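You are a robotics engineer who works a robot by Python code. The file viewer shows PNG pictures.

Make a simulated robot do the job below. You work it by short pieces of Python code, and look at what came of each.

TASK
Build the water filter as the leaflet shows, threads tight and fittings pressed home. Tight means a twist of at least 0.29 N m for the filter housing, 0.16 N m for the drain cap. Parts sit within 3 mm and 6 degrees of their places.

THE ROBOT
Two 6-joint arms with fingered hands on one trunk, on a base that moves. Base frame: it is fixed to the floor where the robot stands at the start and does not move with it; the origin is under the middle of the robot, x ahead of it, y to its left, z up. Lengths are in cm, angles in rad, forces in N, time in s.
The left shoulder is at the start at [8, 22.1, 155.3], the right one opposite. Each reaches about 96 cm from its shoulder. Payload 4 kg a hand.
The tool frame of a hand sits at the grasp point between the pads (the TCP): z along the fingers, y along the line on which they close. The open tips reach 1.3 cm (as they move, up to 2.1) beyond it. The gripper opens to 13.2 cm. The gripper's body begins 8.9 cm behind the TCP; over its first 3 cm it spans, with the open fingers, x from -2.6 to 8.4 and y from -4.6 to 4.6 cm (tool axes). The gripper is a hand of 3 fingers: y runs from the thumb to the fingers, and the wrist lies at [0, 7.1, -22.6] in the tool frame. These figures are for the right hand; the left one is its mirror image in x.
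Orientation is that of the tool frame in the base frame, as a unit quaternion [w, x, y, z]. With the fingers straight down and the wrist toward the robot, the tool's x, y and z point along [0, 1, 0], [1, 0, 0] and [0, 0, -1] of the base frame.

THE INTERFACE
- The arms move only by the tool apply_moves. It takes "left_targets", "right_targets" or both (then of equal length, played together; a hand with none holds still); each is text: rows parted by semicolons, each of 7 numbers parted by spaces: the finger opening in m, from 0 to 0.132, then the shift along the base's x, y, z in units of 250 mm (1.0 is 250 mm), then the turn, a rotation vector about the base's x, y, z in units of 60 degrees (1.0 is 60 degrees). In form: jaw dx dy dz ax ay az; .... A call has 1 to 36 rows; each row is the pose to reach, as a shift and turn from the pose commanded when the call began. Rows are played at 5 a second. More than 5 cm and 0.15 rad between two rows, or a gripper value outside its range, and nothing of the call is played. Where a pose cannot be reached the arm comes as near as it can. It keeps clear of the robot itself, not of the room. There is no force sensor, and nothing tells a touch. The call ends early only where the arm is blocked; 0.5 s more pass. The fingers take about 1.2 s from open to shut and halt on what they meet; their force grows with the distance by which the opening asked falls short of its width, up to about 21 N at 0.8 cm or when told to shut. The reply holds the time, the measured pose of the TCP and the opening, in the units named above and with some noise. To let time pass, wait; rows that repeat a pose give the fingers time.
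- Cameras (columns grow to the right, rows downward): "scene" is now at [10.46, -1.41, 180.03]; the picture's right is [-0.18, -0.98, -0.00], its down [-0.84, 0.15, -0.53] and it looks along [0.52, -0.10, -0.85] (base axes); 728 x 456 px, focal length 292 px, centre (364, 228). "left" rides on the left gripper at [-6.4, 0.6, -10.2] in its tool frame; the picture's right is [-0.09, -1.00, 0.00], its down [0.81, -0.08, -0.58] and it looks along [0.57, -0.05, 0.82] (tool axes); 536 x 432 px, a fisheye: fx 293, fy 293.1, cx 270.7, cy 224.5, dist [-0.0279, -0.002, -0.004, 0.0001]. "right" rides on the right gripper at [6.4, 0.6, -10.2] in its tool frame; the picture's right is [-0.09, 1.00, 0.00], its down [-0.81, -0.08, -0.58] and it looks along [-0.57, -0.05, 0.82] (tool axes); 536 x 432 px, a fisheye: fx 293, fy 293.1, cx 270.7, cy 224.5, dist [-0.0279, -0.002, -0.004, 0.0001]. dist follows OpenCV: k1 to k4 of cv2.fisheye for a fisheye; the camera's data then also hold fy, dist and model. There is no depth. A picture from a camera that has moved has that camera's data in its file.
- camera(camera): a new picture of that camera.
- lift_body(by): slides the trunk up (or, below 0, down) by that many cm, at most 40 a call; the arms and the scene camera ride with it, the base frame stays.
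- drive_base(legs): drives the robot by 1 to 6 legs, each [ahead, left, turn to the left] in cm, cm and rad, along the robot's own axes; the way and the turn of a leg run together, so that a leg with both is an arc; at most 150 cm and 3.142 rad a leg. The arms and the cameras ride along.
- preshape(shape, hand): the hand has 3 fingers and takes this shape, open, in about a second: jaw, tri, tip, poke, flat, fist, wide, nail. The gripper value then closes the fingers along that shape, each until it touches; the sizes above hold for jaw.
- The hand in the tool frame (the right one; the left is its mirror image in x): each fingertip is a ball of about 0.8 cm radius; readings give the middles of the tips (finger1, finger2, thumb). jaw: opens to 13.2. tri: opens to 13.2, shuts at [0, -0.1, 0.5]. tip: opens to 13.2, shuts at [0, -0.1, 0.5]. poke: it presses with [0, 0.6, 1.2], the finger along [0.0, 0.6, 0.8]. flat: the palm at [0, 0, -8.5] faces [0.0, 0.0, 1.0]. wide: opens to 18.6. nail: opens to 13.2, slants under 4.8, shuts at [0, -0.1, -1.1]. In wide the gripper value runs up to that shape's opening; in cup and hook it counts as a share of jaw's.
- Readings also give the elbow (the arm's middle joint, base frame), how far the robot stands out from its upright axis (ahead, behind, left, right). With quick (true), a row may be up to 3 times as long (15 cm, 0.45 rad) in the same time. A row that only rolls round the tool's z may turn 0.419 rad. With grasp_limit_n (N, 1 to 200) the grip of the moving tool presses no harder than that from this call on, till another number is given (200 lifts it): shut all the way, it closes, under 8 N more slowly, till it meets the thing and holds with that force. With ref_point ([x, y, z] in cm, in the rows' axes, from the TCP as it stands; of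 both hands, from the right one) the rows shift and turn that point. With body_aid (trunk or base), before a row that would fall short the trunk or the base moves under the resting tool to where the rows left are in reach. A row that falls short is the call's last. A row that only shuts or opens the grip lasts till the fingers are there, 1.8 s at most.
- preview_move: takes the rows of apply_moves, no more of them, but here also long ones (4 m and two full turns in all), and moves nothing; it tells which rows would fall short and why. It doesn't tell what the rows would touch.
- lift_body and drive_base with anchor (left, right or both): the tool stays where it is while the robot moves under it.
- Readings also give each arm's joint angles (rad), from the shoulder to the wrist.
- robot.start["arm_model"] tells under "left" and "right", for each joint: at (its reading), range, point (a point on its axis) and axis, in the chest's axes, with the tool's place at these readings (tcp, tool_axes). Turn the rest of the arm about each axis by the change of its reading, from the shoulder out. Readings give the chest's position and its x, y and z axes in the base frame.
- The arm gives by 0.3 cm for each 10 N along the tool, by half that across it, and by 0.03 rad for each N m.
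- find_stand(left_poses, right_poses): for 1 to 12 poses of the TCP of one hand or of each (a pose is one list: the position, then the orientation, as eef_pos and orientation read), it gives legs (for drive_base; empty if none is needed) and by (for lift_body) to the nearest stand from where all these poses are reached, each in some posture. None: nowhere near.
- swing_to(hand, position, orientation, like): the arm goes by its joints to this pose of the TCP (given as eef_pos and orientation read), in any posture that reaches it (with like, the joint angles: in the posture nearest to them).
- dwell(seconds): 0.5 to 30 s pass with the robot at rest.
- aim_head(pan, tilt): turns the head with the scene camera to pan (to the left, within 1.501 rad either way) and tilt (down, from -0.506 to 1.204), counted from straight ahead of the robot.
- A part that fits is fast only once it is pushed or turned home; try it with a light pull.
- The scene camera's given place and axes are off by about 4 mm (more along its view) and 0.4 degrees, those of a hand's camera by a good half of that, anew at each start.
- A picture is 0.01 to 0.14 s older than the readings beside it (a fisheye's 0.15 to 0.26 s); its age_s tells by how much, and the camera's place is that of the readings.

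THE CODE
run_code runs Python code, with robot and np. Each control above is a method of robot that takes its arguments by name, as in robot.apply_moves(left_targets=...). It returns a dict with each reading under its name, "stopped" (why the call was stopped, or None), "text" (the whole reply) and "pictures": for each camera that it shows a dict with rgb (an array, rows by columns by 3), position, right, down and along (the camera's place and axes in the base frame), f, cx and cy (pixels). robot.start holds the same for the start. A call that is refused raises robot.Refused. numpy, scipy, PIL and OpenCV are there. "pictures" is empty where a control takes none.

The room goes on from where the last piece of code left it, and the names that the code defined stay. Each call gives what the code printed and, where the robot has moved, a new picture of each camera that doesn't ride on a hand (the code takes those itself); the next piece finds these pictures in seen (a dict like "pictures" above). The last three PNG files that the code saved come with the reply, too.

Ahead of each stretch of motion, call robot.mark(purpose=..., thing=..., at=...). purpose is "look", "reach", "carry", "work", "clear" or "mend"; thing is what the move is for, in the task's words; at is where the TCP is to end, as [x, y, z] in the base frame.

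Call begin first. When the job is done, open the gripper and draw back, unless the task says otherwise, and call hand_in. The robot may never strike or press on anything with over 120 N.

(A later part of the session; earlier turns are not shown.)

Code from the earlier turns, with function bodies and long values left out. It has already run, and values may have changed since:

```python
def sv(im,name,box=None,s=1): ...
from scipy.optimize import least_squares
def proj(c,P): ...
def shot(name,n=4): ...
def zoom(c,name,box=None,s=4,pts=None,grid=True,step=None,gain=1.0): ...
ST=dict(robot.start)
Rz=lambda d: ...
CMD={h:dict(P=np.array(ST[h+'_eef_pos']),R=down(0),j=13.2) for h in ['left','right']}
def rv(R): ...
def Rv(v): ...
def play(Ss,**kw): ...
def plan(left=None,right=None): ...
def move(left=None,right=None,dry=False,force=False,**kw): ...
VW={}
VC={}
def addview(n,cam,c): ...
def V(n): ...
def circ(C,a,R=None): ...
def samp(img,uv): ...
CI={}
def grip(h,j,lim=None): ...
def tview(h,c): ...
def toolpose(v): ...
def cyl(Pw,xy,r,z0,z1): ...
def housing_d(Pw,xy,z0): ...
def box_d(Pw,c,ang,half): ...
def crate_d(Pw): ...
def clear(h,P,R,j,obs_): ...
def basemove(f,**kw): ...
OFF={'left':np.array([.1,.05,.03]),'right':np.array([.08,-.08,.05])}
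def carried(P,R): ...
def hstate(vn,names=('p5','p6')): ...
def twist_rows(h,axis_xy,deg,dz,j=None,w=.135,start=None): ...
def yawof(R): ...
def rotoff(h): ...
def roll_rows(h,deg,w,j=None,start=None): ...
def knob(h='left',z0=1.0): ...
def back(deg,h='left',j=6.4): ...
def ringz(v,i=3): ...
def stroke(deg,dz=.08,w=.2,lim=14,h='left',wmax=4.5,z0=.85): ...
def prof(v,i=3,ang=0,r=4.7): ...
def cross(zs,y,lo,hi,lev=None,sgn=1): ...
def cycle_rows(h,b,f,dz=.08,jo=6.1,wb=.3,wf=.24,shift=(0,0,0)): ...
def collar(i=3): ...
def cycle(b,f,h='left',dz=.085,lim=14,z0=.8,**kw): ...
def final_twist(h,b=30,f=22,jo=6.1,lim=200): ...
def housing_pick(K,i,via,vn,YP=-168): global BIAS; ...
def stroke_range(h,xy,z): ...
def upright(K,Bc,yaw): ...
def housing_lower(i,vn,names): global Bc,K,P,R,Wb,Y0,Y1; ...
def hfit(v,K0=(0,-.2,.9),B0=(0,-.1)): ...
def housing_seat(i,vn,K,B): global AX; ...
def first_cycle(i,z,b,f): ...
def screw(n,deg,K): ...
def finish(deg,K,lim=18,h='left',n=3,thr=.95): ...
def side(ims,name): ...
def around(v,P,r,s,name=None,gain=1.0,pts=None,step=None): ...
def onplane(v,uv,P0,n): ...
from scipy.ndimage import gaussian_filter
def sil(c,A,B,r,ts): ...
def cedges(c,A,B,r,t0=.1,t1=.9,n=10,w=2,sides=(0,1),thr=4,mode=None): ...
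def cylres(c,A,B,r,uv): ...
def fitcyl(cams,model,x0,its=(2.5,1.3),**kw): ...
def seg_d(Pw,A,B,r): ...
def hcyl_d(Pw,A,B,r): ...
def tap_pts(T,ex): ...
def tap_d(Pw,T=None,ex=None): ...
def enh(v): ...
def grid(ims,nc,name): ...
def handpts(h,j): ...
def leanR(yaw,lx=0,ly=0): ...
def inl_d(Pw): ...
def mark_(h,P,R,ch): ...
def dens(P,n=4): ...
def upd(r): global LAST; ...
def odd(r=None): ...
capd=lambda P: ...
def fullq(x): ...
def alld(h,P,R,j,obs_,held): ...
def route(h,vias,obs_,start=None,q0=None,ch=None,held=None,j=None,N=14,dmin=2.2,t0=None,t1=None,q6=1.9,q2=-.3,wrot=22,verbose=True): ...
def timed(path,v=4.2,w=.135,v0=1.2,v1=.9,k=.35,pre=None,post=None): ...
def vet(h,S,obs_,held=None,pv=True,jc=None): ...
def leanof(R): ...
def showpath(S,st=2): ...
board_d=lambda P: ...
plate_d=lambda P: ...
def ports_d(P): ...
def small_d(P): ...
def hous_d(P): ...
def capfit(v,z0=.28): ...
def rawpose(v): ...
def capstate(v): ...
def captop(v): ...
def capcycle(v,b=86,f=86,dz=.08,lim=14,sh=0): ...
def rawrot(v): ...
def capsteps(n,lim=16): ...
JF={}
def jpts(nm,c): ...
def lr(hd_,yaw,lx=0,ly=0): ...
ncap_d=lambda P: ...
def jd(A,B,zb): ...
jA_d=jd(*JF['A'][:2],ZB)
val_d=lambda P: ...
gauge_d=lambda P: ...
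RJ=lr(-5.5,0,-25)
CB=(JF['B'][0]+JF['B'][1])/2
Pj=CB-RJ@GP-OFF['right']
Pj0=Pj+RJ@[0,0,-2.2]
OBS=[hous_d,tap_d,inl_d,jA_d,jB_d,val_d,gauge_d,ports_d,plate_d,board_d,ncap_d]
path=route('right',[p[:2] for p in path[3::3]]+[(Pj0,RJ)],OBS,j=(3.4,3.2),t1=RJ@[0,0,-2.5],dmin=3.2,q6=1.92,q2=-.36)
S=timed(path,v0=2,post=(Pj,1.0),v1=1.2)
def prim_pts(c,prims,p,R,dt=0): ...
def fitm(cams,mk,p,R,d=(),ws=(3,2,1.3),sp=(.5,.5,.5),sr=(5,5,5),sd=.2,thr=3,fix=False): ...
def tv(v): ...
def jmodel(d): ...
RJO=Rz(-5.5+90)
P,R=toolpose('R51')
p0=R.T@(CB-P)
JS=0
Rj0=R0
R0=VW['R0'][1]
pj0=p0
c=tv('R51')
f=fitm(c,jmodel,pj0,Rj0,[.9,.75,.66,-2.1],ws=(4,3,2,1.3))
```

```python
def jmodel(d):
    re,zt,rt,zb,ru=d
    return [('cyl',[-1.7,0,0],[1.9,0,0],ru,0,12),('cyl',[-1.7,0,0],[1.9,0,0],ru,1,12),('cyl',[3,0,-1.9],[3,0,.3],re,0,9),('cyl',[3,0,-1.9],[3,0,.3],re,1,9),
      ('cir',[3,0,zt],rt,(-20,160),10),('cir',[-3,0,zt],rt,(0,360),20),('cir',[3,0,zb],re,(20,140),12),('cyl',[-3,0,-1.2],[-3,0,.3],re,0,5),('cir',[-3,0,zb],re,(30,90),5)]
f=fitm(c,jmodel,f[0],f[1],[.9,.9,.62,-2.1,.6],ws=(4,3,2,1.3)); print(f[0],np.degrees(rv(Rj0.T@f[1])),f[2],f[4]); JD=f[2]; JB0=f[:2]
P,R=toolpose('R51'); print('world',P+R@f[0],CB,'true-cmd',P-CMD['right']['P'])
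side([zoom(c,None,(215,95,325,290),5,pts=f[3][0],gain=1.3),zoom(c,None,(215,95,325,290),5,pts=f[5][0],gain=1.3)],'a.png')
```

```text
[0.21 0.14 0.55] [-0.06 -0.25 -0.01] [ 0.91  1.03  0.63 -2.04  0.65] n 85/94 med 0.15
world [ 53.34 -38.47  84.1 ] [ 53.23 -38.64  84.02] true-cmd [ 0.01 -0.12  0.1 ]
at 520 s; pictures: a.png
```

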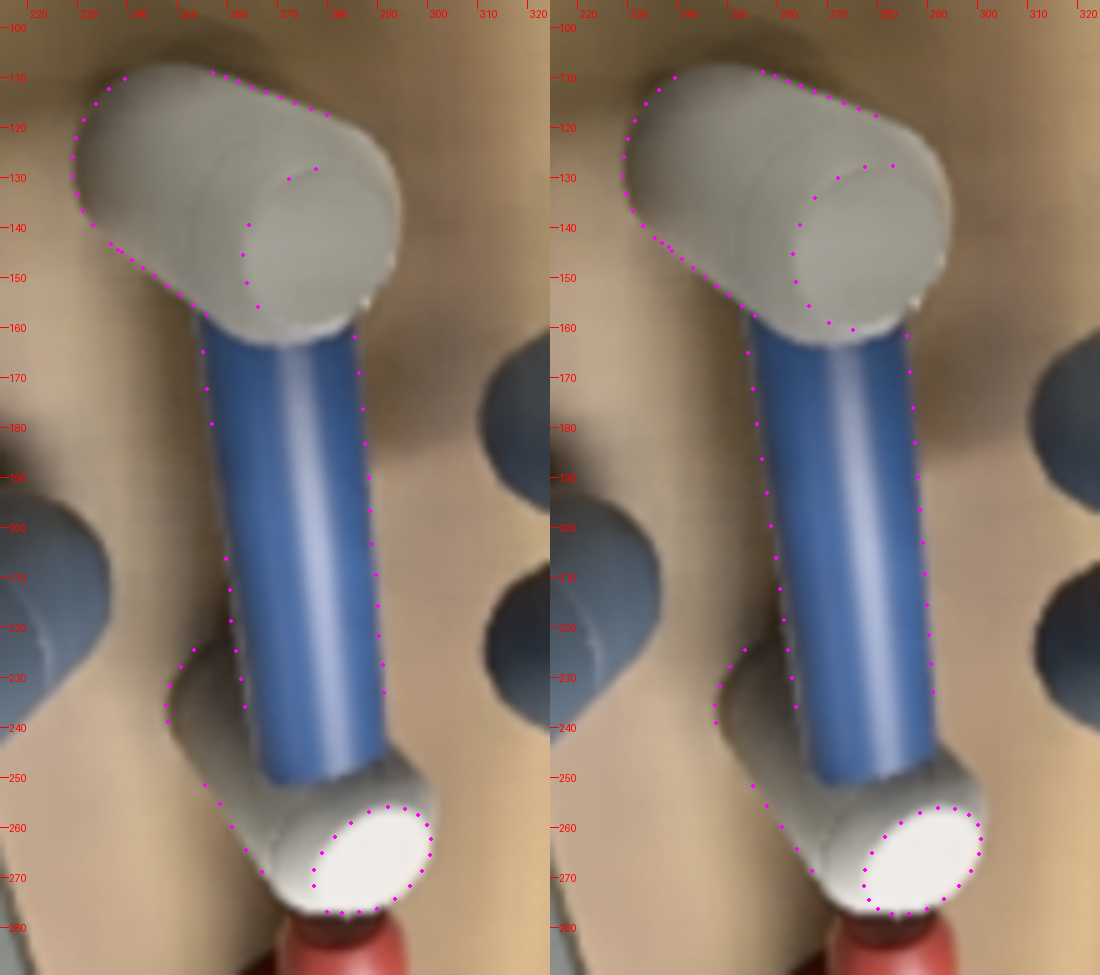

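```python
grip('right',0,20)
addview('R52g','right',shot('right',4))
robot.mark(purpose='carry',thing='jumper',at=[55.0,3.3,88.2])
c=CMD['right']; move(right=[dict(P=c['P']+[0,0,3.2],v=1.0)]); print(odd())
addview('R52','right',shot('right',6))
def jfit(v,p,R,show=None,ws=(5,3,2,1.3)):
    c=tv(v); f=fitm(c,lambda d:jmodel(JD),p,R,[],ws=ws); print(v,f[0],'rot',np.degrees(rv(JB0[1].T@f[1])),f[4]); return f
fg=jfit('R52g',*JB0); f=jfit('R52',fg[0],fg[1])
side([zoom(tv('R52g'),None,(200,85,325,290),5,pts=fg[5][0],gain=1.3),zoom(tv('R52'),None,(200,85,325,290),5,pts=f[5][0],gain=1.3)],'a.png')
```

```text
right at [ 52.81 -38.58  84.43] off [-0.14 -0.06 -0.01] rot off deg [ 0.11  0.13 -0.21] grip 1.06 q [ 0.58 -0.16  1.5  -0.14 -1.56 -0.58]
tips [[1.26, 1.27, 0.49], [-1.11, 1.31, 0.57], [-0.05, -1.06, 0.3]]
right at [ 53.07 -38.79  87.71] off [ 0.12 -0.27  0.07] rot off deg [-0.04 -0.04 -0.32] grip 1.05 q [ 0.58 -0.18  1.62 -0.14 -1.66 -0.59]
[]
R52g [0.1  0.22 0.39] rot [-2.9   0.35 -0.03] n 79/94 med 0.14
R52 [0.09 0.25 0.36] rot [-5.06 -1.11  0.33] n 79/94 med 0.21
at 523 s; pictures: scene, a.png
```

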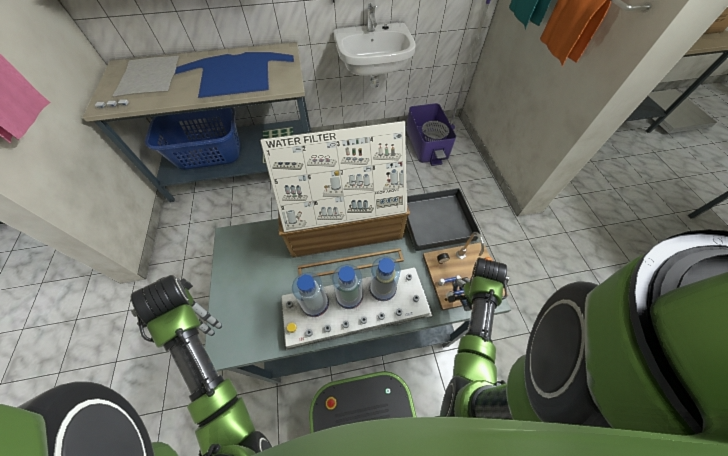

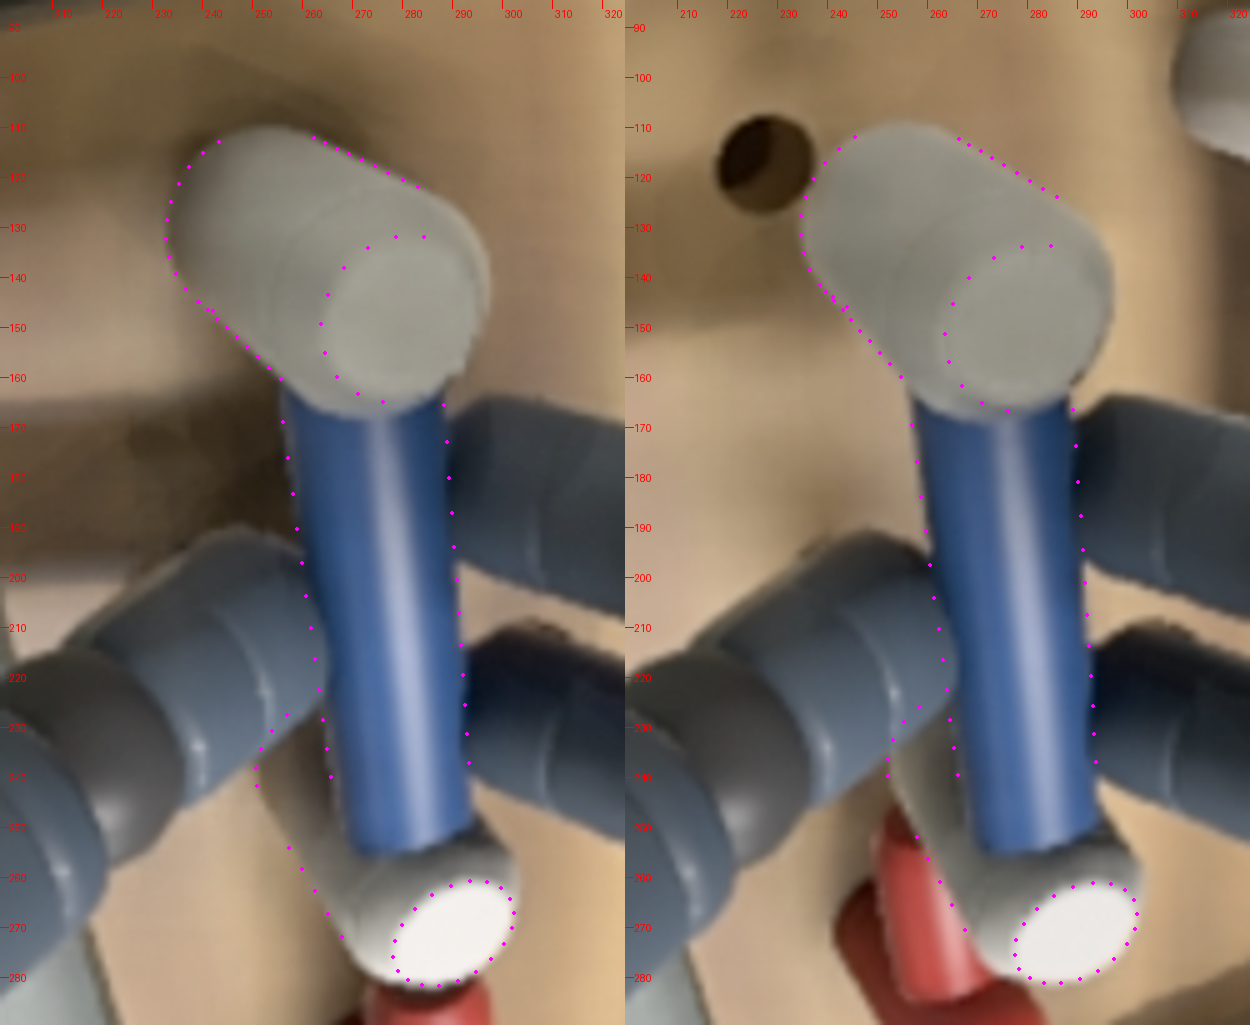

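```python
def portframe(a,b):
    A,B=CI[a][:3],CI[b][:3]; d=A-B; return np.r_[(A[:2]+B[:2])/2,(A[2]+B[2])/2],Rz(np.degrees(np.arctan2(d[1],d[0])))
def toolfor(po,Ro,pin,Rin):
    R=Ro@Rin.T; return po-R@pin,R
def jheld(p,R): return np.array([np.r_[p+R@[x,0,z],r] for x,z,r in[(3,.3,1.0),(3,-1.3,1.0),(3,-3.1,.55),(-3,.3,1.0),(-3,-1.3,1.0),(-3,-3.1,.55),(0,0,.7)]])
JH=f[:2]; M23,R23=portframe('p2','p3'); print(M23,np.linalg.norm(CI['p2'][:2]-CI['p3'][:2]),np.degrees(rv(R23)))
Ph,Rh=toolfor(M23+[0,0,2.0+2.5],R23,*JH); Ph-=OFF['right']; print(Ph,leanof(Rh),yawof(Rh))
OBS=[hous_d,tap_d,inl_d,jA_d,val_d,gauge_d,ports_d,plate_d,board_d,ncap_d]; held=jheld(*JH)
path=route('right',[([51,-30,92],lr(-5,0,-26)),([52,-8,92],lr(-5,0,-26)),(Ph,Rh)],OBS,held=held,j=1.1,t0=[0,1,1.5],t1=[0,-1.5,.8],dmin=2.8,q6=1.93,q2=-.36)
S=[(P,R,0) for P,R,j in timed(path,v0=1.8)]; showpath(S,3)
if vet('right',S,OBS,held,jc=1.1):
    play({'right':S}); print(odd()); addview('R53','right',shot('right',8)); sv(V('R53'),'a.png',s=2)
```

```text
[55.23  3.28 85.53] 6.004557837625798 [ 0.    0.   85.61]
[54.77  3.32 90.19] [-19.59   2.84] -4.405916705666237
   [ 52.92 -37.77  88.19] yaw -5 lean [-25.   2.] j 0.0
   [ 52.49 -28.69  91.51] yaw -5 lean [-23.   3.] j 0.0
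   [ 52.49 -16.82  92.56] yaw -4 lean [-22.   3.] j 0.0
   [53.   -4.94 92.12] yaw -4 lean [-22.   3.] j 0.0
   [54.29  1.86 90.73] yaw -4 lean [-20.   3.] j 0.0
15 rows; q2 min -0.36 q4 min 1.57 |q6| max 1.86 q7 -0.57..0.79 err 0.000 clear [ 2.7   8.77 10.39  4.38  1.84 10.31  0.68  2.38  2.57  9.36]
every row is in reach
right at [54.8   3.27 90.34] off [ 0.03 -0.05  0.15] rot off deg [ 0.2  -0.26  0.15] grip 1.06 q [-0.81 -0.06  1.59  0.24 -1.78  0.8 ]
[]
at 526 s; pictures: scene, a.png
```

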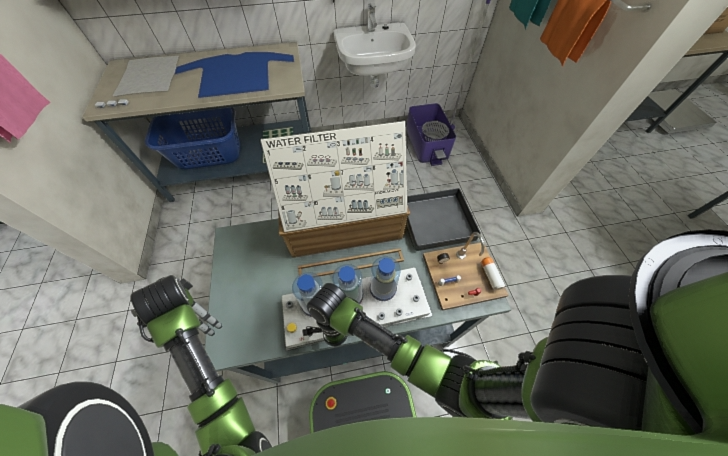

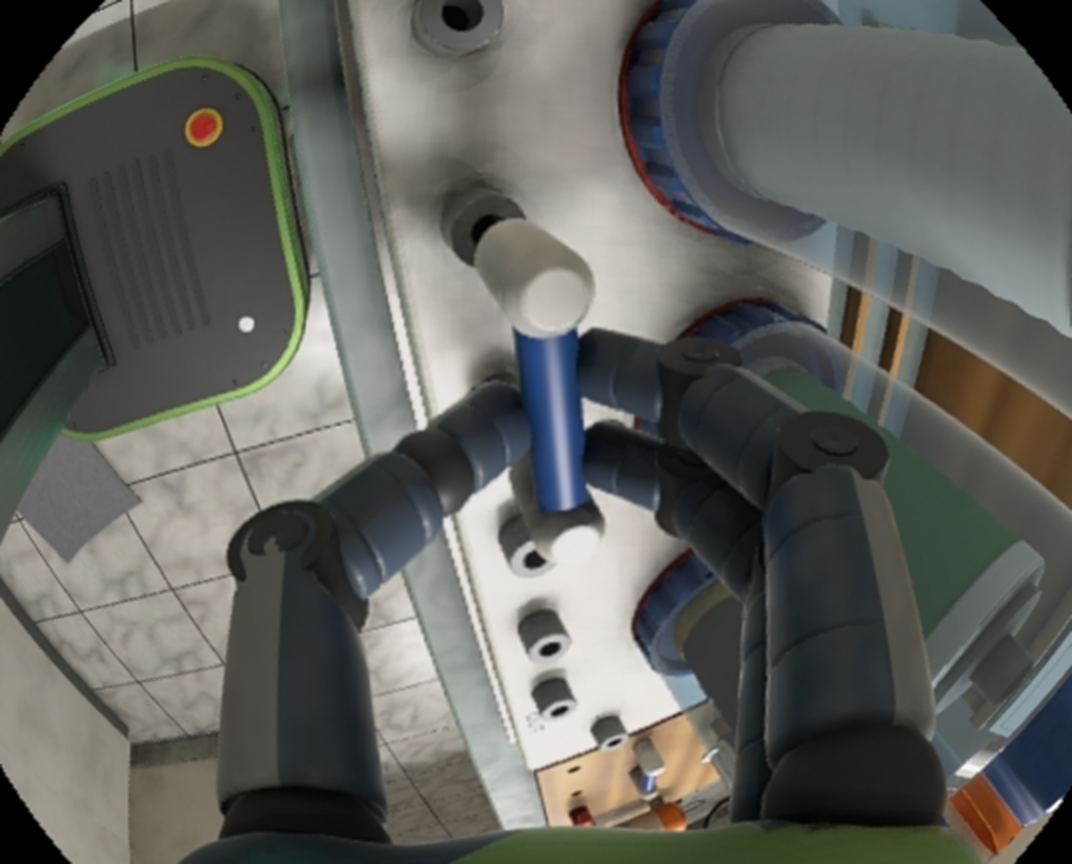

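```python
PO=np.array([55.,0,85.53])
def plate_in_tool(v,names,ws=(5,3,2,1.3),ro=1.0,show_=None):
    """returns the true tool pose from the ports seen in view v"""
    VC[v]=np.zeros(6); P,R=toolpose(v); c=tv(v); prims=[]
    for n in names:
        n,arc=(n,(0,360)) if isinstance(n,str) else n
        prims+=[('cir',CI[n][:3]-P,.5,arc,14),('cir',CI[n][:3]-P,ro,arc,14)]
    # coarse image shift first
    img=gaussian_filter(c['rgb'].astype(float).mean(2),.8); best=(-1e9,None)
    holes=np.array([CI[n if isinstance(n,str) else n[0]][:3] for n in names if isinstance(n,str)]); a=np.linspace(0,6.28,10,endpoint=False)
    ring=lambda r:np.vstack([circ(np.r_[h_,r],a) for h_ in holes])
    for dx in np.arange(-.5,.51,.1):
        for dy in np.arange(-.5,.51,.1):
            o=np.array([dx,dy,0]); sc=samp(img[...,None],proj(c,(ring(.7)+o-P)@R)).mean()-samp(img[...,None],proj(c,(ring(.35)+o-P)@R)).mean()
            if sc>best[0]: best=(sc,o)
    f=fitm(c,lambda d:prims,R.T@best[1],R.T,[],ws=ws[1:],sp=(.25,.25,.15),sr=(.2,.2,.2))
    Rt=f[1].T; Pt=P-Rt@f[0]; print(v,'tool true-raw',Pt-P,np.degrees(rv(Rt@R.T)),'true-cmd',Pt-CMD[VW[v][0]]['P'],f[4]); return Pt,Rt,f
Pt,Rt,fp=plate_in_tool('R53',['p1','p5','p6','pf1',('p2',(110,250)),('p4',(150,270))])
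fj=jfit('R53',*JH); JH=fj[:2]
def jrel(Pt,Rt,JH,M,Rm):
    po=Pt+Rt@JH[0]; Ro=Rt@JH[1]; print('jumper in the port frame: centre',Rm.T@(po-M),'rot',np.degrees(rv(Rm.T@Ro)),'stem tips',Rm.T@(po+Ro@[3,0,-3.4]-M),Rm.T@(po+Ro@[-3,0,-3.4]-M)); return po,Ro
po,Ro=jrel(Pt,Rt,JH,M23,R23)
side([zoom(tv('R53'),None,(195,0,325,200),5,pts=np.vstack([fp[5][0],fj[5][0]]),gain=1.3),zoom(tv('R53'),None,(215,190,345,390),5,pts=np.vstack([fp[5][0],fj[5][0]]),gain=1.3)],'a.png')
```

```text
R53 tool true-raw [-0.08  0.06 -0.14] [ 0.03  0.01 -0.06] true-cmd [-0.13 -0.11  0.11] n 140/168 med 0.22
R53 [0.03 0.23 0.42] rot [-9.44  0.28 -0.54] n 61/94 med 0.20
jumper in the port frame: centre [-0.09  0.23  4.45] rot [-4.46  1.05 -0.73] stem tips [ 2.85 -0.08  1.01] [-3.15  0.    1.11]
at 526 s; pictures: a.png
```

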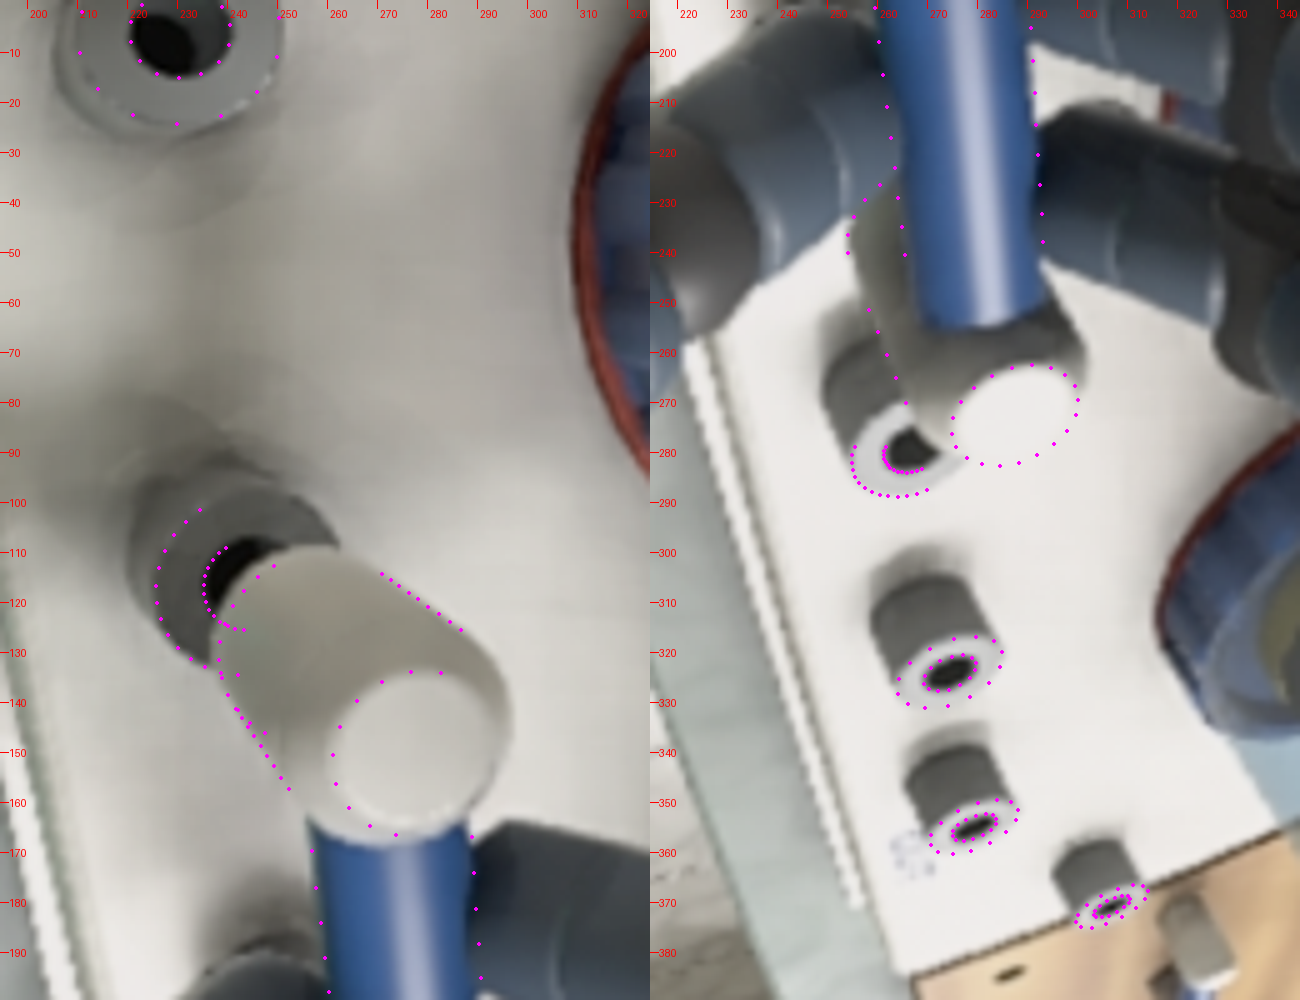

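```python
for it in range(2): fj=jfit('R53',*fj[:2],ws=(4,3,2.5,2,1.5))
JH=fj[:2]; po,Ro=jrel(Pt,Rt,JH,M23,R23)
side([zoom(tv('R53'),None,(215,95,325,290),5,pts=fj[3][0],gain=1.3),zoom(tv('R53'),None,(215,95,325,290),5,pts=fj[5][0],gain=1.3),zoom(tv('R52'),None,(215,95,325,290),5,gain=1.3)],'a.png')
print(ST['right_fingertips'])
```

```text
R53 [0.03 0.23 0.42] rot [-9.39  0.41 -0.56] n 67/94 med 0.21
R53 [0.03 0.23 0.42] rot [-9.39  0.41 -0.56] n 67/94 med 0.21
jumper in the port frame: centre [-0.08  0.23  4.45] rot [-4.4   1.18 -0.75] stem tips [ 2.84 -0.08  1.  ] [-3.16  0.01  1.12]
[[1.14, 1.22, 0.43], [-1.17, 1.2, 0.44], [-0.05, -1.06, 0.3]]
at 526 s; pictures: a.png
```

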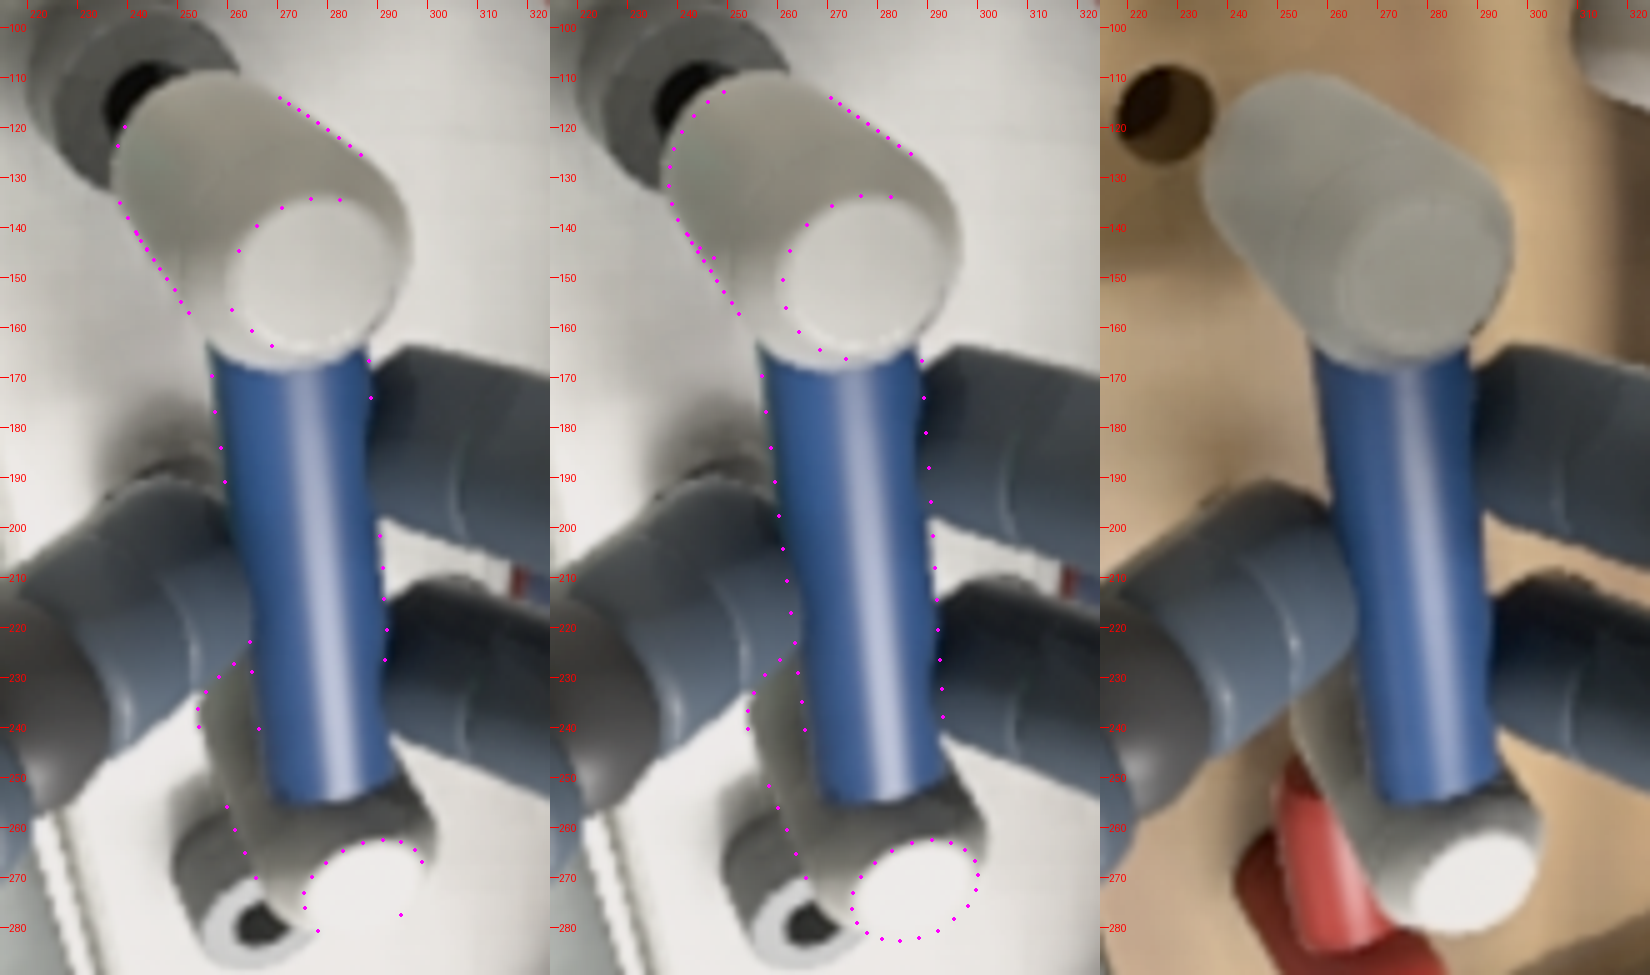

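```python
def cmdfor(h,Pt,Rt,pin,Rin,po,Ro):
    """command that puts the held part at (po,Ro), given the true tool pose (Pt,Rt) under the present command"""
    c=CMD[h]; P1,R1=toolfor(po,Ro,pin,Rin); return c['P']+(P1-Pt),R1@Rt.T@c['R']
JHs=(JH[0]+[.02,0,0],JH[1]@Rv(np.radians([.3,-.6,.2])))
P1,R1=cmdfor('right',Pt,Rt,*JHs,M23+[0,0,2.75],R23); print(P1,leanof(R1))
W=[dict(P=P1+[0,0,1.25],R=R1,v=.8,w=.05,b=.8),dict(P=P1,v=.55)]
S=plan(right=W)['right']; vet('right',S,[hous_d],pv=False,jc=1.1); play({'right':S}); print(odd())
addview('R54','right',shot('right',6)); Pt,Rt,fp=plate_in_tool('R54',['p5','p6','pf1']); fj=jfit('R54',*JH); po,Ro=jrel(Pt,Rt,fj[:2],M23,R23)
side([zoom(tv('R54'),None,(195,80,325,280),5,pts=np.vstack([fp[5][0],fj[5][0]]),gain=1.3),zoom(tv('R54'),None,(215,190,345,390),5,pts=np.vstack([fp[5][0],fj[5][0]]),gain=1.3)],'a.png')
```

```text
[55.03  3.36 88.52] [-15.57   1.83]
6 rows; q2 min -0.04 q4 min 1.47 |q6| max 1.82 q7 0.74..0.79 err 0.000 clear [2.48]
right at [55.03  3.18 88.69] off [ 0.   -0.18  0.17] rot off deg [0.22 0.1  0.1 ] grip 1.06 q [-0.77 -0.02  1.49  0.28 -1.79  0.75]
[]
R54 tool true-raw [-0.21  0.01  0.04] [ 0.   -0.02  0.04] true-cmd [-0.08 -0.24  0.22] n 69/84 med 0.18
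R54 [0.11 0.22 0.3 ] rot [-9.62 -0.94  0.2 ] n 65/94 med 0.25
jumper in the port frame: centre [-0.07 -0.01  2.97] rot [-0.2  -0.66  0.49] stem tips [ 2.97 -0.   -0.39] [-3.03 -0.05 -0.46]
at 528 s; pictures: scene, a.png
```

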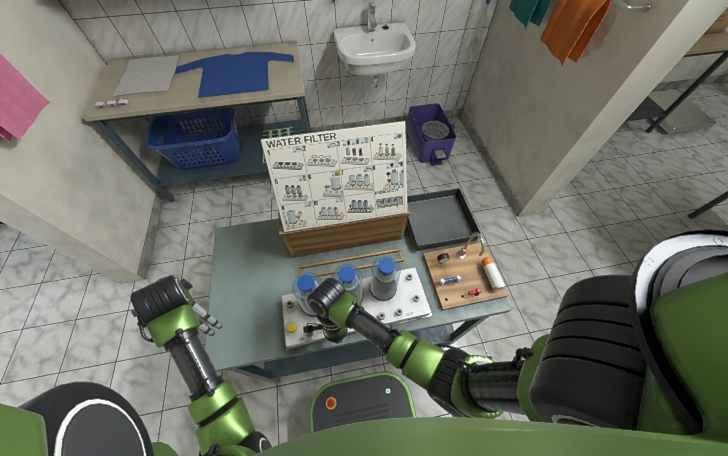

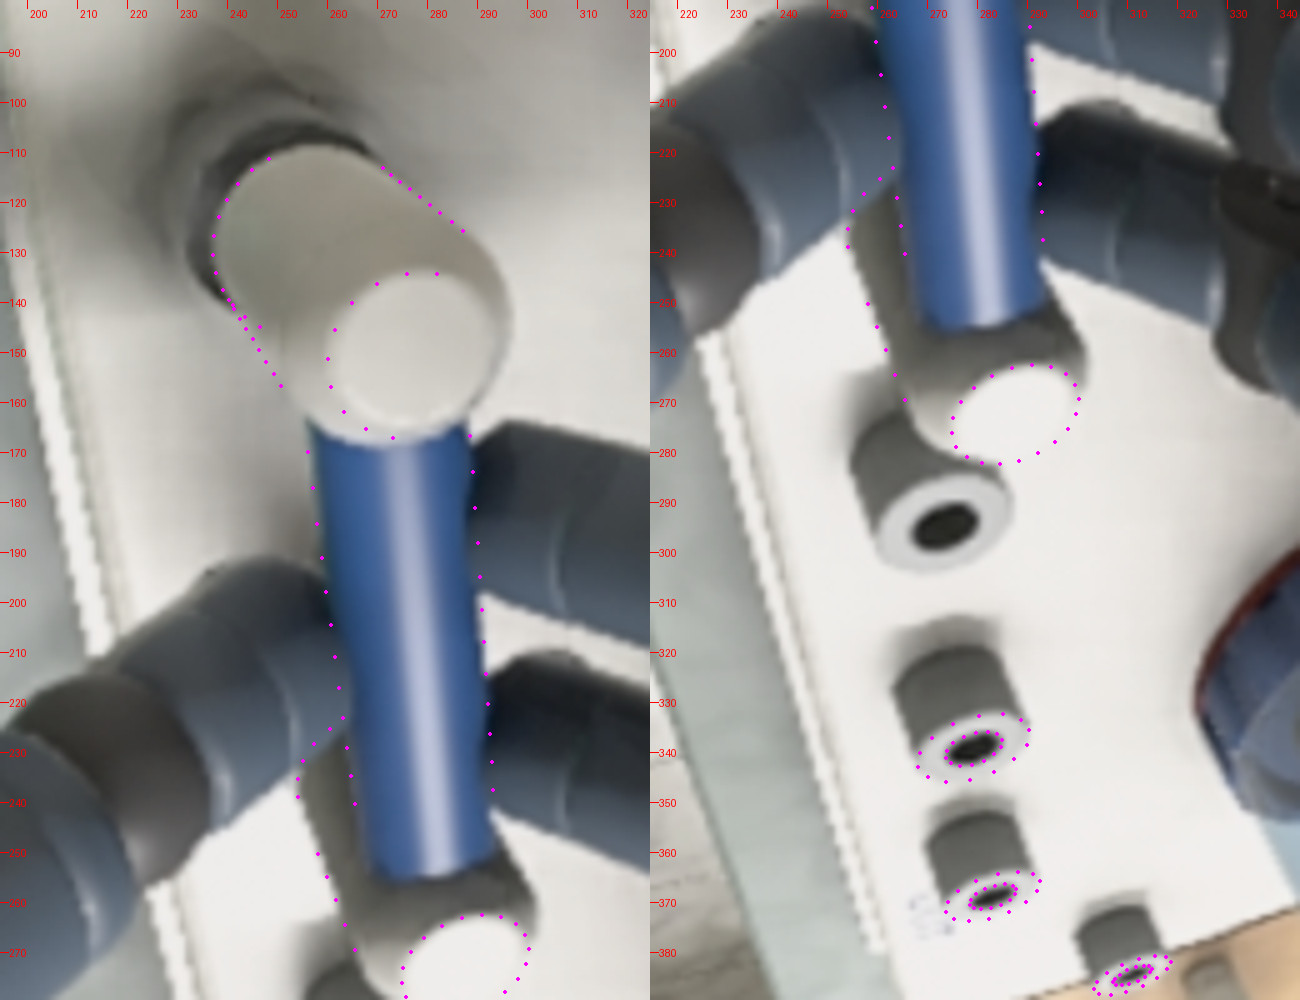

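```python
robot.mark(purpose='work',thing='jumper',at=[55.0,3.3,87.7])
c=CMD['right']; move(right=[dict(P=c['P']+[0,.04,-1.45],v=.45)]); print(odd())
addview('R55','right',shot('right',6)); Pt,Rt,fp=plate_in_tool('R55',['p4','p5','p6','pf1']); fj=jfit('R55',*JH); po,Ro=jrel(Pt,Rt,fj[:2],M23,R23); print(ST['right_fingertips'])
side([zoom(tv('R55'),None,(195,80,325,280),5,pts=np.vstack([fp[5][0],fj[5][0]]),gain=1.3),zoom(tv('R55'),None,(215,190,345,390),5,pts=np.vstack([fp[5][0],fj[5][0]]),gain=1.3)],'a.png')
```

```text
right at [54.97  3.28 87.78] off [-0.06 -0.12  0.71] rot off deg [ 0.15 -0.14 -0.07] grip 1.12 q [-0.77 -0.01  1.45  0.28 -1.76  0.74]
[]
R55 tool true-raw [ 0.01  0.09 -0.04] [ 0.15 -0.    0.03] true-cmd [-0.12 -0.22  0.67] n 102/112 med 0.19
R55 [0.07 0.3  0.19] rot [-9.11 -0.68  0.01] n 74/94 med 0.29
jumper in the port frame: centre [-0.05 -0.03  2.1 ] rot [ 0.1  -0.57  0.21] stem tips [ 2.98 -0.01 -1.27] [-3.02 -0.03 -1.33]
[[1.23, 1.31, 0.46], [-1.23, 1.24, 0.42], [-0.07, -0.97, 0.26]]
at 529 s; pictures: scene, a.png
```

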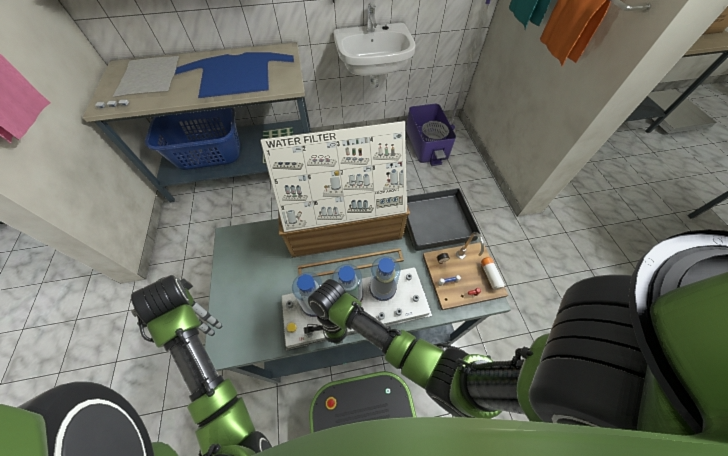

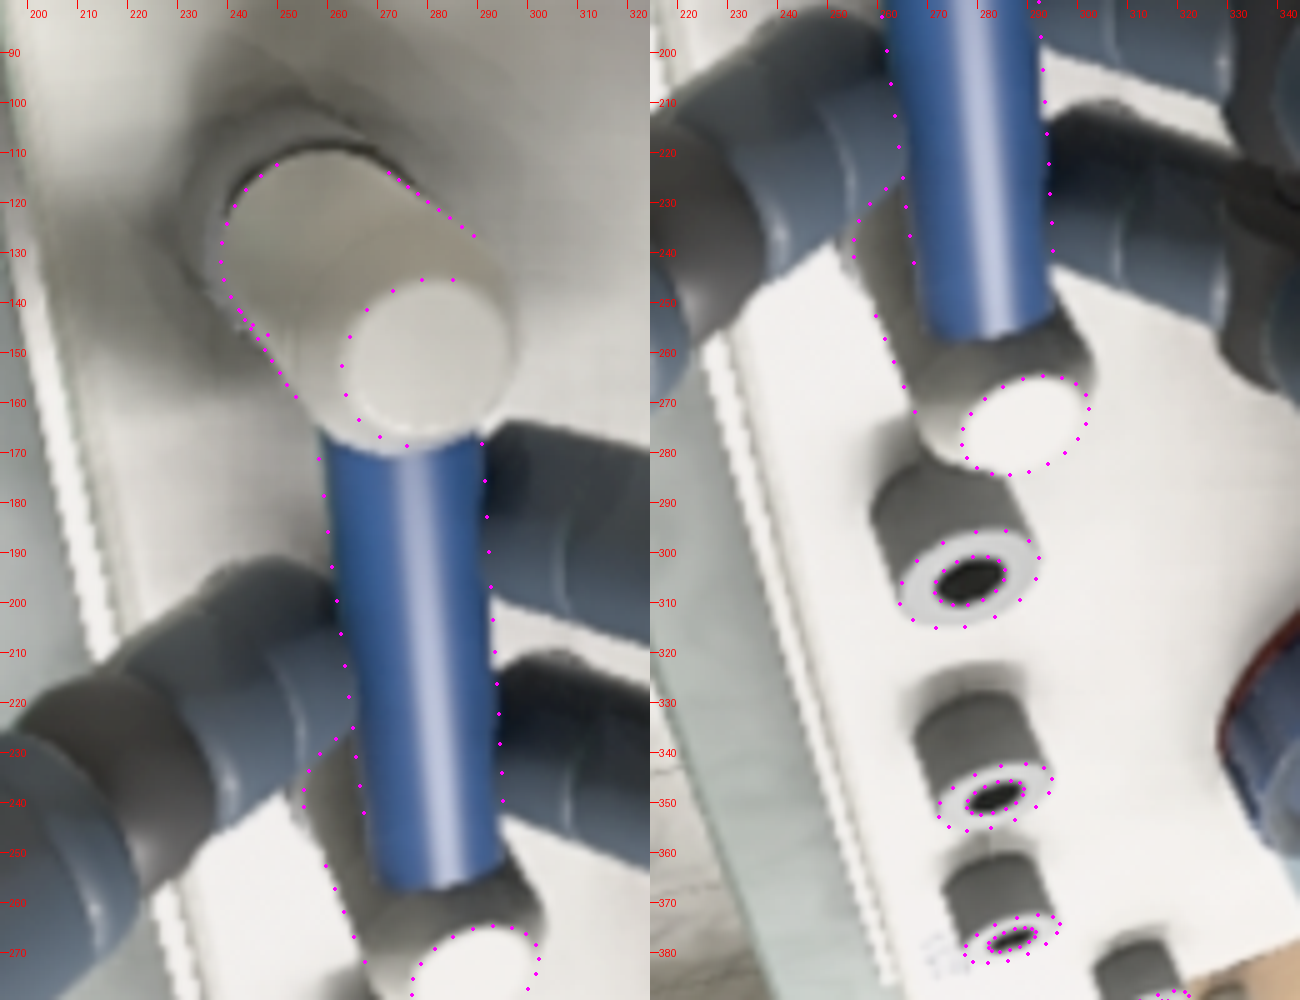

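```python
c=CMD['right']; move(right=[dict(P=c['P']+[0,0,.9],v=.45)]); print(odd())
addview('R56','right',shot('right',6)); Pt,Rt,fp=plate_in_tool('R56',['p4','p5','p6','pf1']); fj=jfit('R56',*JH); po,Ro=jrel(Pt,Rt,fj[:2],M23,R23); print(ST['right_fingertips'])
side([zoom(tv(v),None,(215,90,325,330),4,gain=1.3) for v in['R54','R55','R56']],'a.png')
```

```text
right at [54.97  3.29 87.87] off [-0.06 -0.11 -0.1 ] rot off deg [0.15 0.19 0.01] grip 1.06 q [-0.77 -0.01  1.46  0.28 -1.77  0.74]
[]
R56 tool true-raw [-0.32  0.08 -0.01] [0.07 0.   0.06] true-cmd [-0.16 -0.17 -0.11] n 100/112 med 0.18
R56 [0.07 0.3  0.27] rot [-9.47 -0.84 -0.05] n 72/94 med 0.27
jumper in the port frame: centre [-0.01 -0.01  2.14] rot [-0.07 -0.68  0.21] stem tips [ 3.03 -0.   -1.22] [-2.97 -0.02 -1.29]
[[1.23, 1.31, 0.46], [-1.23, 1.24, 0.42], [-0.05, -1.1, 0.26]]
at 530 s; pictures: scene, a.png
```

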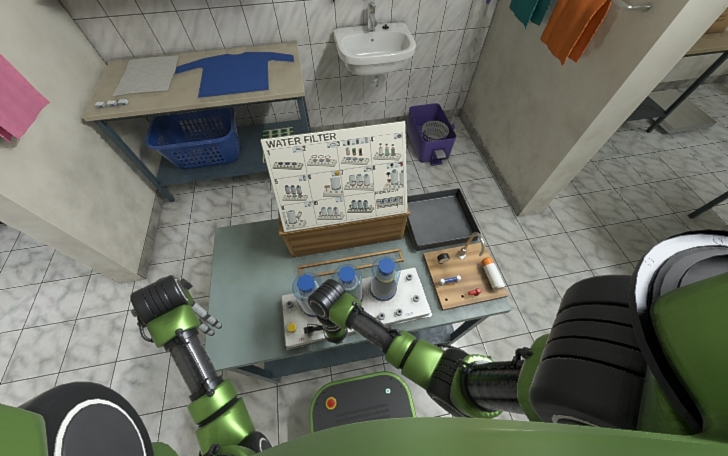

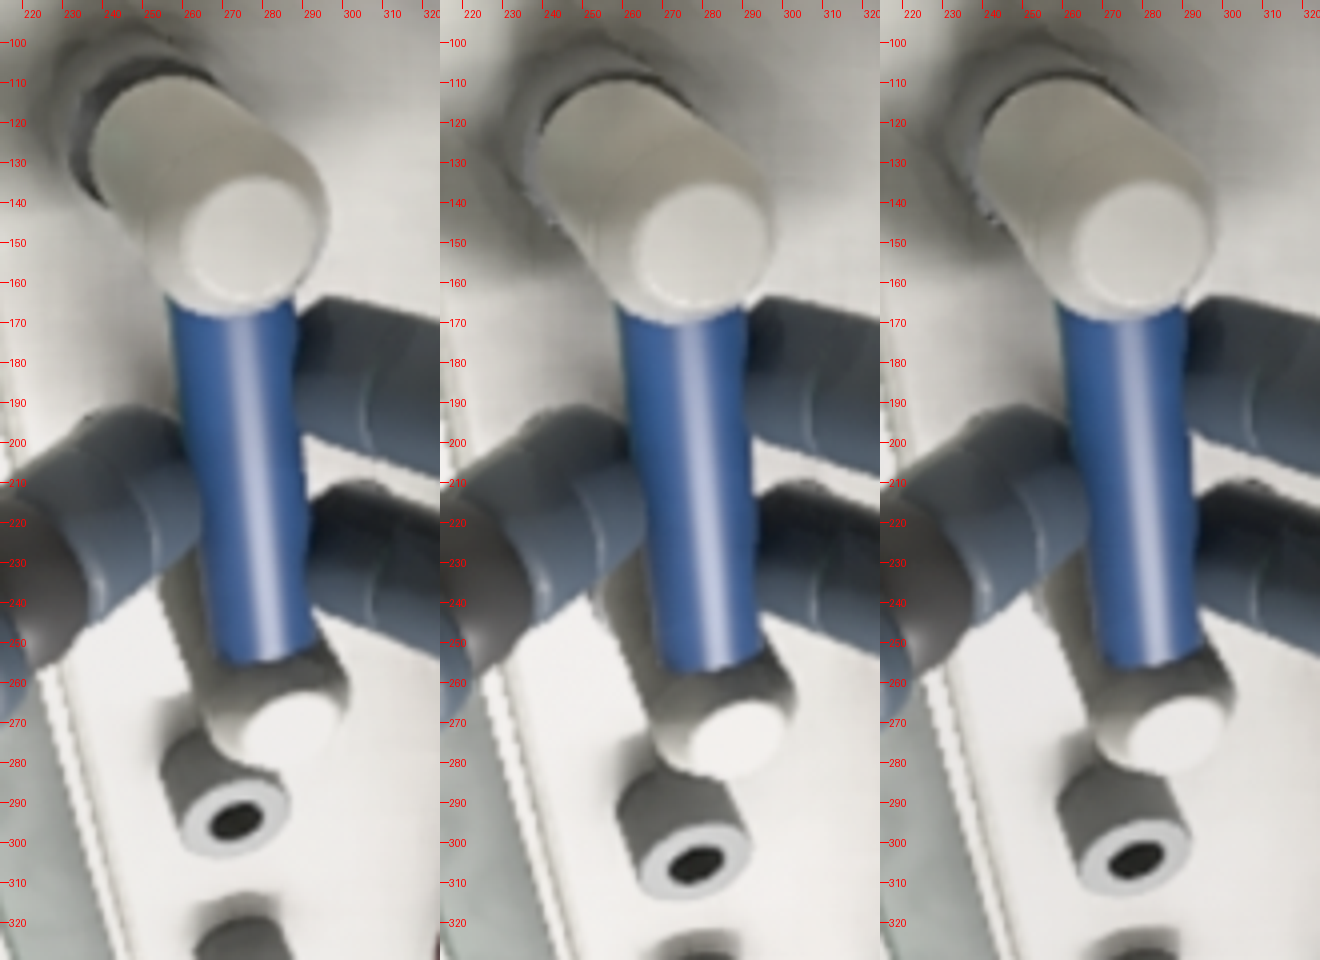

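```python
robot.mark(purpose='clear',thing='jumper',at=[54.4,3.3,90])
c=CMD['right']; play({'right':[(c['P']-[0,0,.2],c['R'],3.2)]})
j23_d=jd(np.r_[CI['p2'][:2],87.63],np.r_[CI['p3'][:2],87.63],85.5)
OBS=[hous_d,tap_d,inl_d,jA_d,j23_d,val_d,gauge_d,ports_d,plate_d,board_d,ncap_d]
CA=(JF['A'][0]+JF['A'][1])/2+[.06,.1,.04]; OFF['right']=np.array([.02,-.14,.1])
Pj=CA-RJ@np.array([0,0,.55])-OFF['right']; Pj0=Pj+RJ@[0,0,-2.2]
c=CMD['right']; st=dict(P=c['P']+c['R']@[0,0,-2.4],R=c['R'],j=3.2)
path=route('right',[([51.5,-8,93],lr(-5,0,-22)),([53,-30,92],lr(-5,0,-25)),(Pj0,RJ)],OBS,start=st,j=3.2,t0=[-.5,-1,1.5],t1=RJ@[0,0,-2.2],dmin=2.8,q6=1.92,q2=-.36)
S=timed(path,v0=1.4,pre=(c['P'],1.3),post=(Pj,1.0),v1=1.2); showpath(S,3)
robot.mark(purpose='reach',thing='jumper',at=[float(x) for x in Pj])
if vet('right',S,OBS):
    play({'right':S}); print(odd()); addview('R57','right',shot('right',6)); sv(V('R57'),'a.png',s=2)
    fj=jfit('R57',*JB0)
```

```text
right at [55.09  3.19 87.77] off [ 0.06 -0.21  0.  ] rot off deg [ 0.24  0.1  -0.06] grip 3.35 q [-0.77 -0.01  1.46  0.28 -1.77  0.74]
   [54.86  3.42 88.38] yaw -4 lean [-16.   2.] j 3.2
   [53.22  1.04 91.25] yaw -4 lean [-18.   2.] j 3.2
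   [51.93 -9.63 91.94] yaw -5 lean [-21.   2.] j 3.2
   [ 52.67 -21.84  91.16] yaw -6 lean [-22.   3.] j 3.2
   [ 55.55 -33.49  89.45] yaw -6 lean [-24.   4.] j 3.2
   [ 57.98 -38.74  86.64] yaw -6 lean [-25.   2.] j 3.2
   [ 59.04 -38.99  84.44] yaw -6 lean [-25.   2.] j 3.2
19 rows; q2 min -0.36 q4 min 1.34 |q6| max 1.85 q7 -0.50..0.76 err 0.000 clear [ 2.21  6.04 11.49  0.91  0.87  3.48  3.16  2.36  2.42  0.34 10.94]
every row is in reach
right at [ 59.02 -39.15  84.41] off [-0.02 -0.16 -0.03] rot off deg [ 0.38 -0.04  0.02] grip 3.35 q [ 0.48 -0.02  1.36 -0.12 -1.57 -0.49]
[]
R57 [0.06 0.12 0.52] rot [ 0.01  0.2  -0.1 ] n 86/94 med 0.20
at 536 s; pictures: scene, a.png
```

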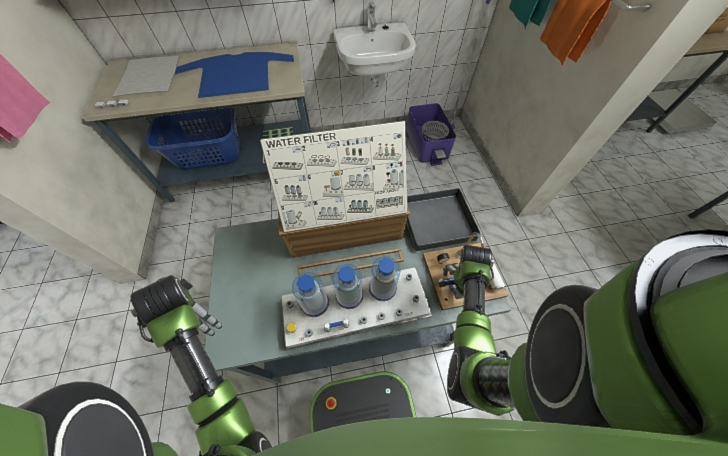

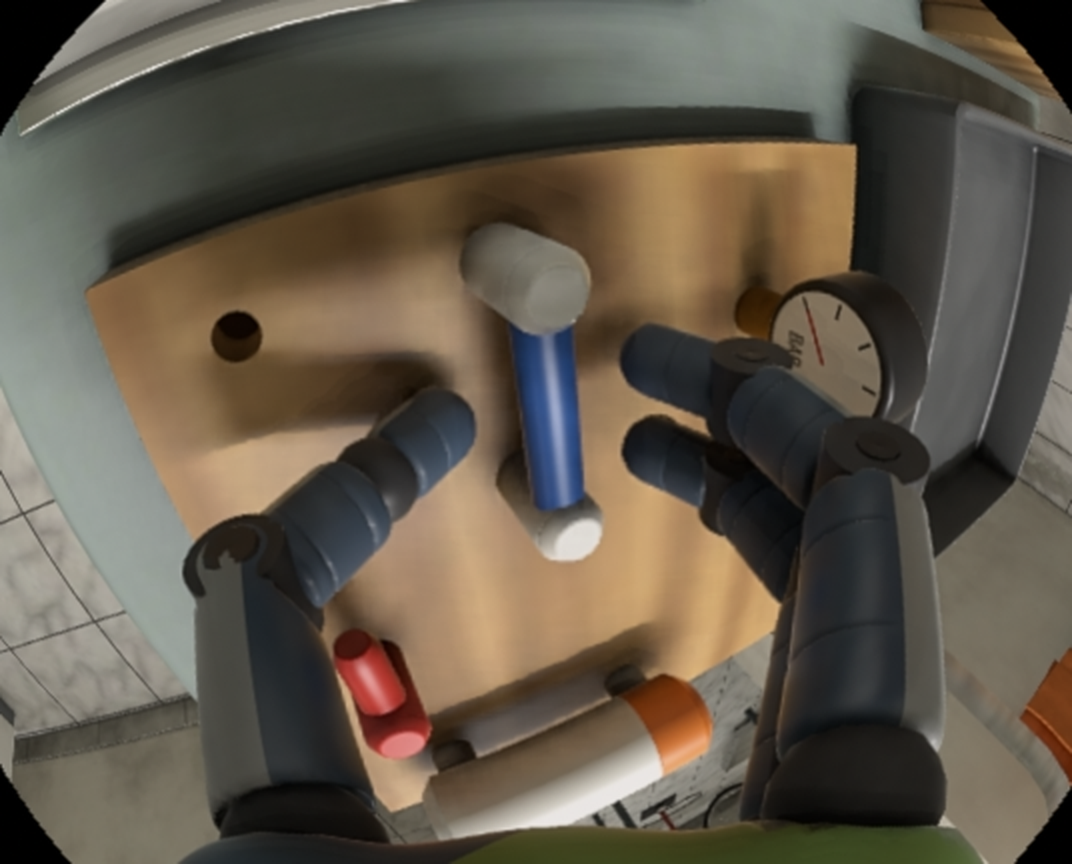

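```python
grip('right',0,20); addview('R58g','right',shot('right',4)); fg=jfit('R58g',*fj[:2])
JH2=(fg[0],JB0[1]@Rv(np.radians([-7.5,0,0])))
M45,R45=portframe('p4','p5'); Ph,Rh=toolfor(M45+[0,0,2.0+2.4],R45,*JH2); Ph-=np.array([-.1,-.17,.12])
robot.mark(purpose='carry',thing='jumper',at=[54.1,-8.7,87.9])
OBS=[hous_d,tap_d,inl_d,j23_d,val_d,gauge_d,ports_d,plate_d,board_d,ncap_d]; held=jheld(*JH2)
c=CMD['right']; st=dict(P=c['P']+[0,0,2.4],R=c['R'],j=0)
path=route('right',[([54,-30,92],lr(-5,0,-26)),(Ph,Rh)],OBS,start=st,held=held,j=1.1,t0=[0,.3,1.5],t1=[0,-1.2,.6],dmin=2.5,q6=1.93,q2=-.36)
S=[(P,R,0) for P,R,j in timed(path,v0=1.3,pre=(c['P'],1.1))]; showpath(S,3)
if .7<ST['right_grip_width']<1.4 and vet('right',S,OBS,held,jc=1.1):
    play({'right':S}); print(odd()); addview('R58','right',shot('right',8)); sv(V('R58'),'a.png',s=2)
```

```text
right at [ 58.93 -39.13  84.44] off [-0.11 -0.14 -0.  ] rot off deg [ 0.24  0.28 -0.02] grip 1.45 q [ 0.48 -0.02  1.36 -0.12 -1.57 -0.48]
tips [[1.2, 1.17, 0.42], [-1.29, 1.27, 0.43], [-0.01, -1.33, 0.17]]
R58g [0.06 0.08 0.32] rot [-4.84  0.49 -0.22] n 80/94 med 0.21
   [ 59.04 -38.99  84.98] yaw -5 lean [-25.   2.] j 0.0
   [ 58.7  -37.73  88.38] yaw -5 lean [-25.   3.] j 0.0
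   [ 56.03 -29.18  91.86] yaw -4 lean [-26.   3.] j 0.0
   [ 52.97 -17.33  91.92] yaw -3 lean [-24.   2.] j 0.0
   [ 53.65 -10.05  90.64] yaw -4 lean [-19.   2.] j 0.0
at 539 s; pictures: scene
```

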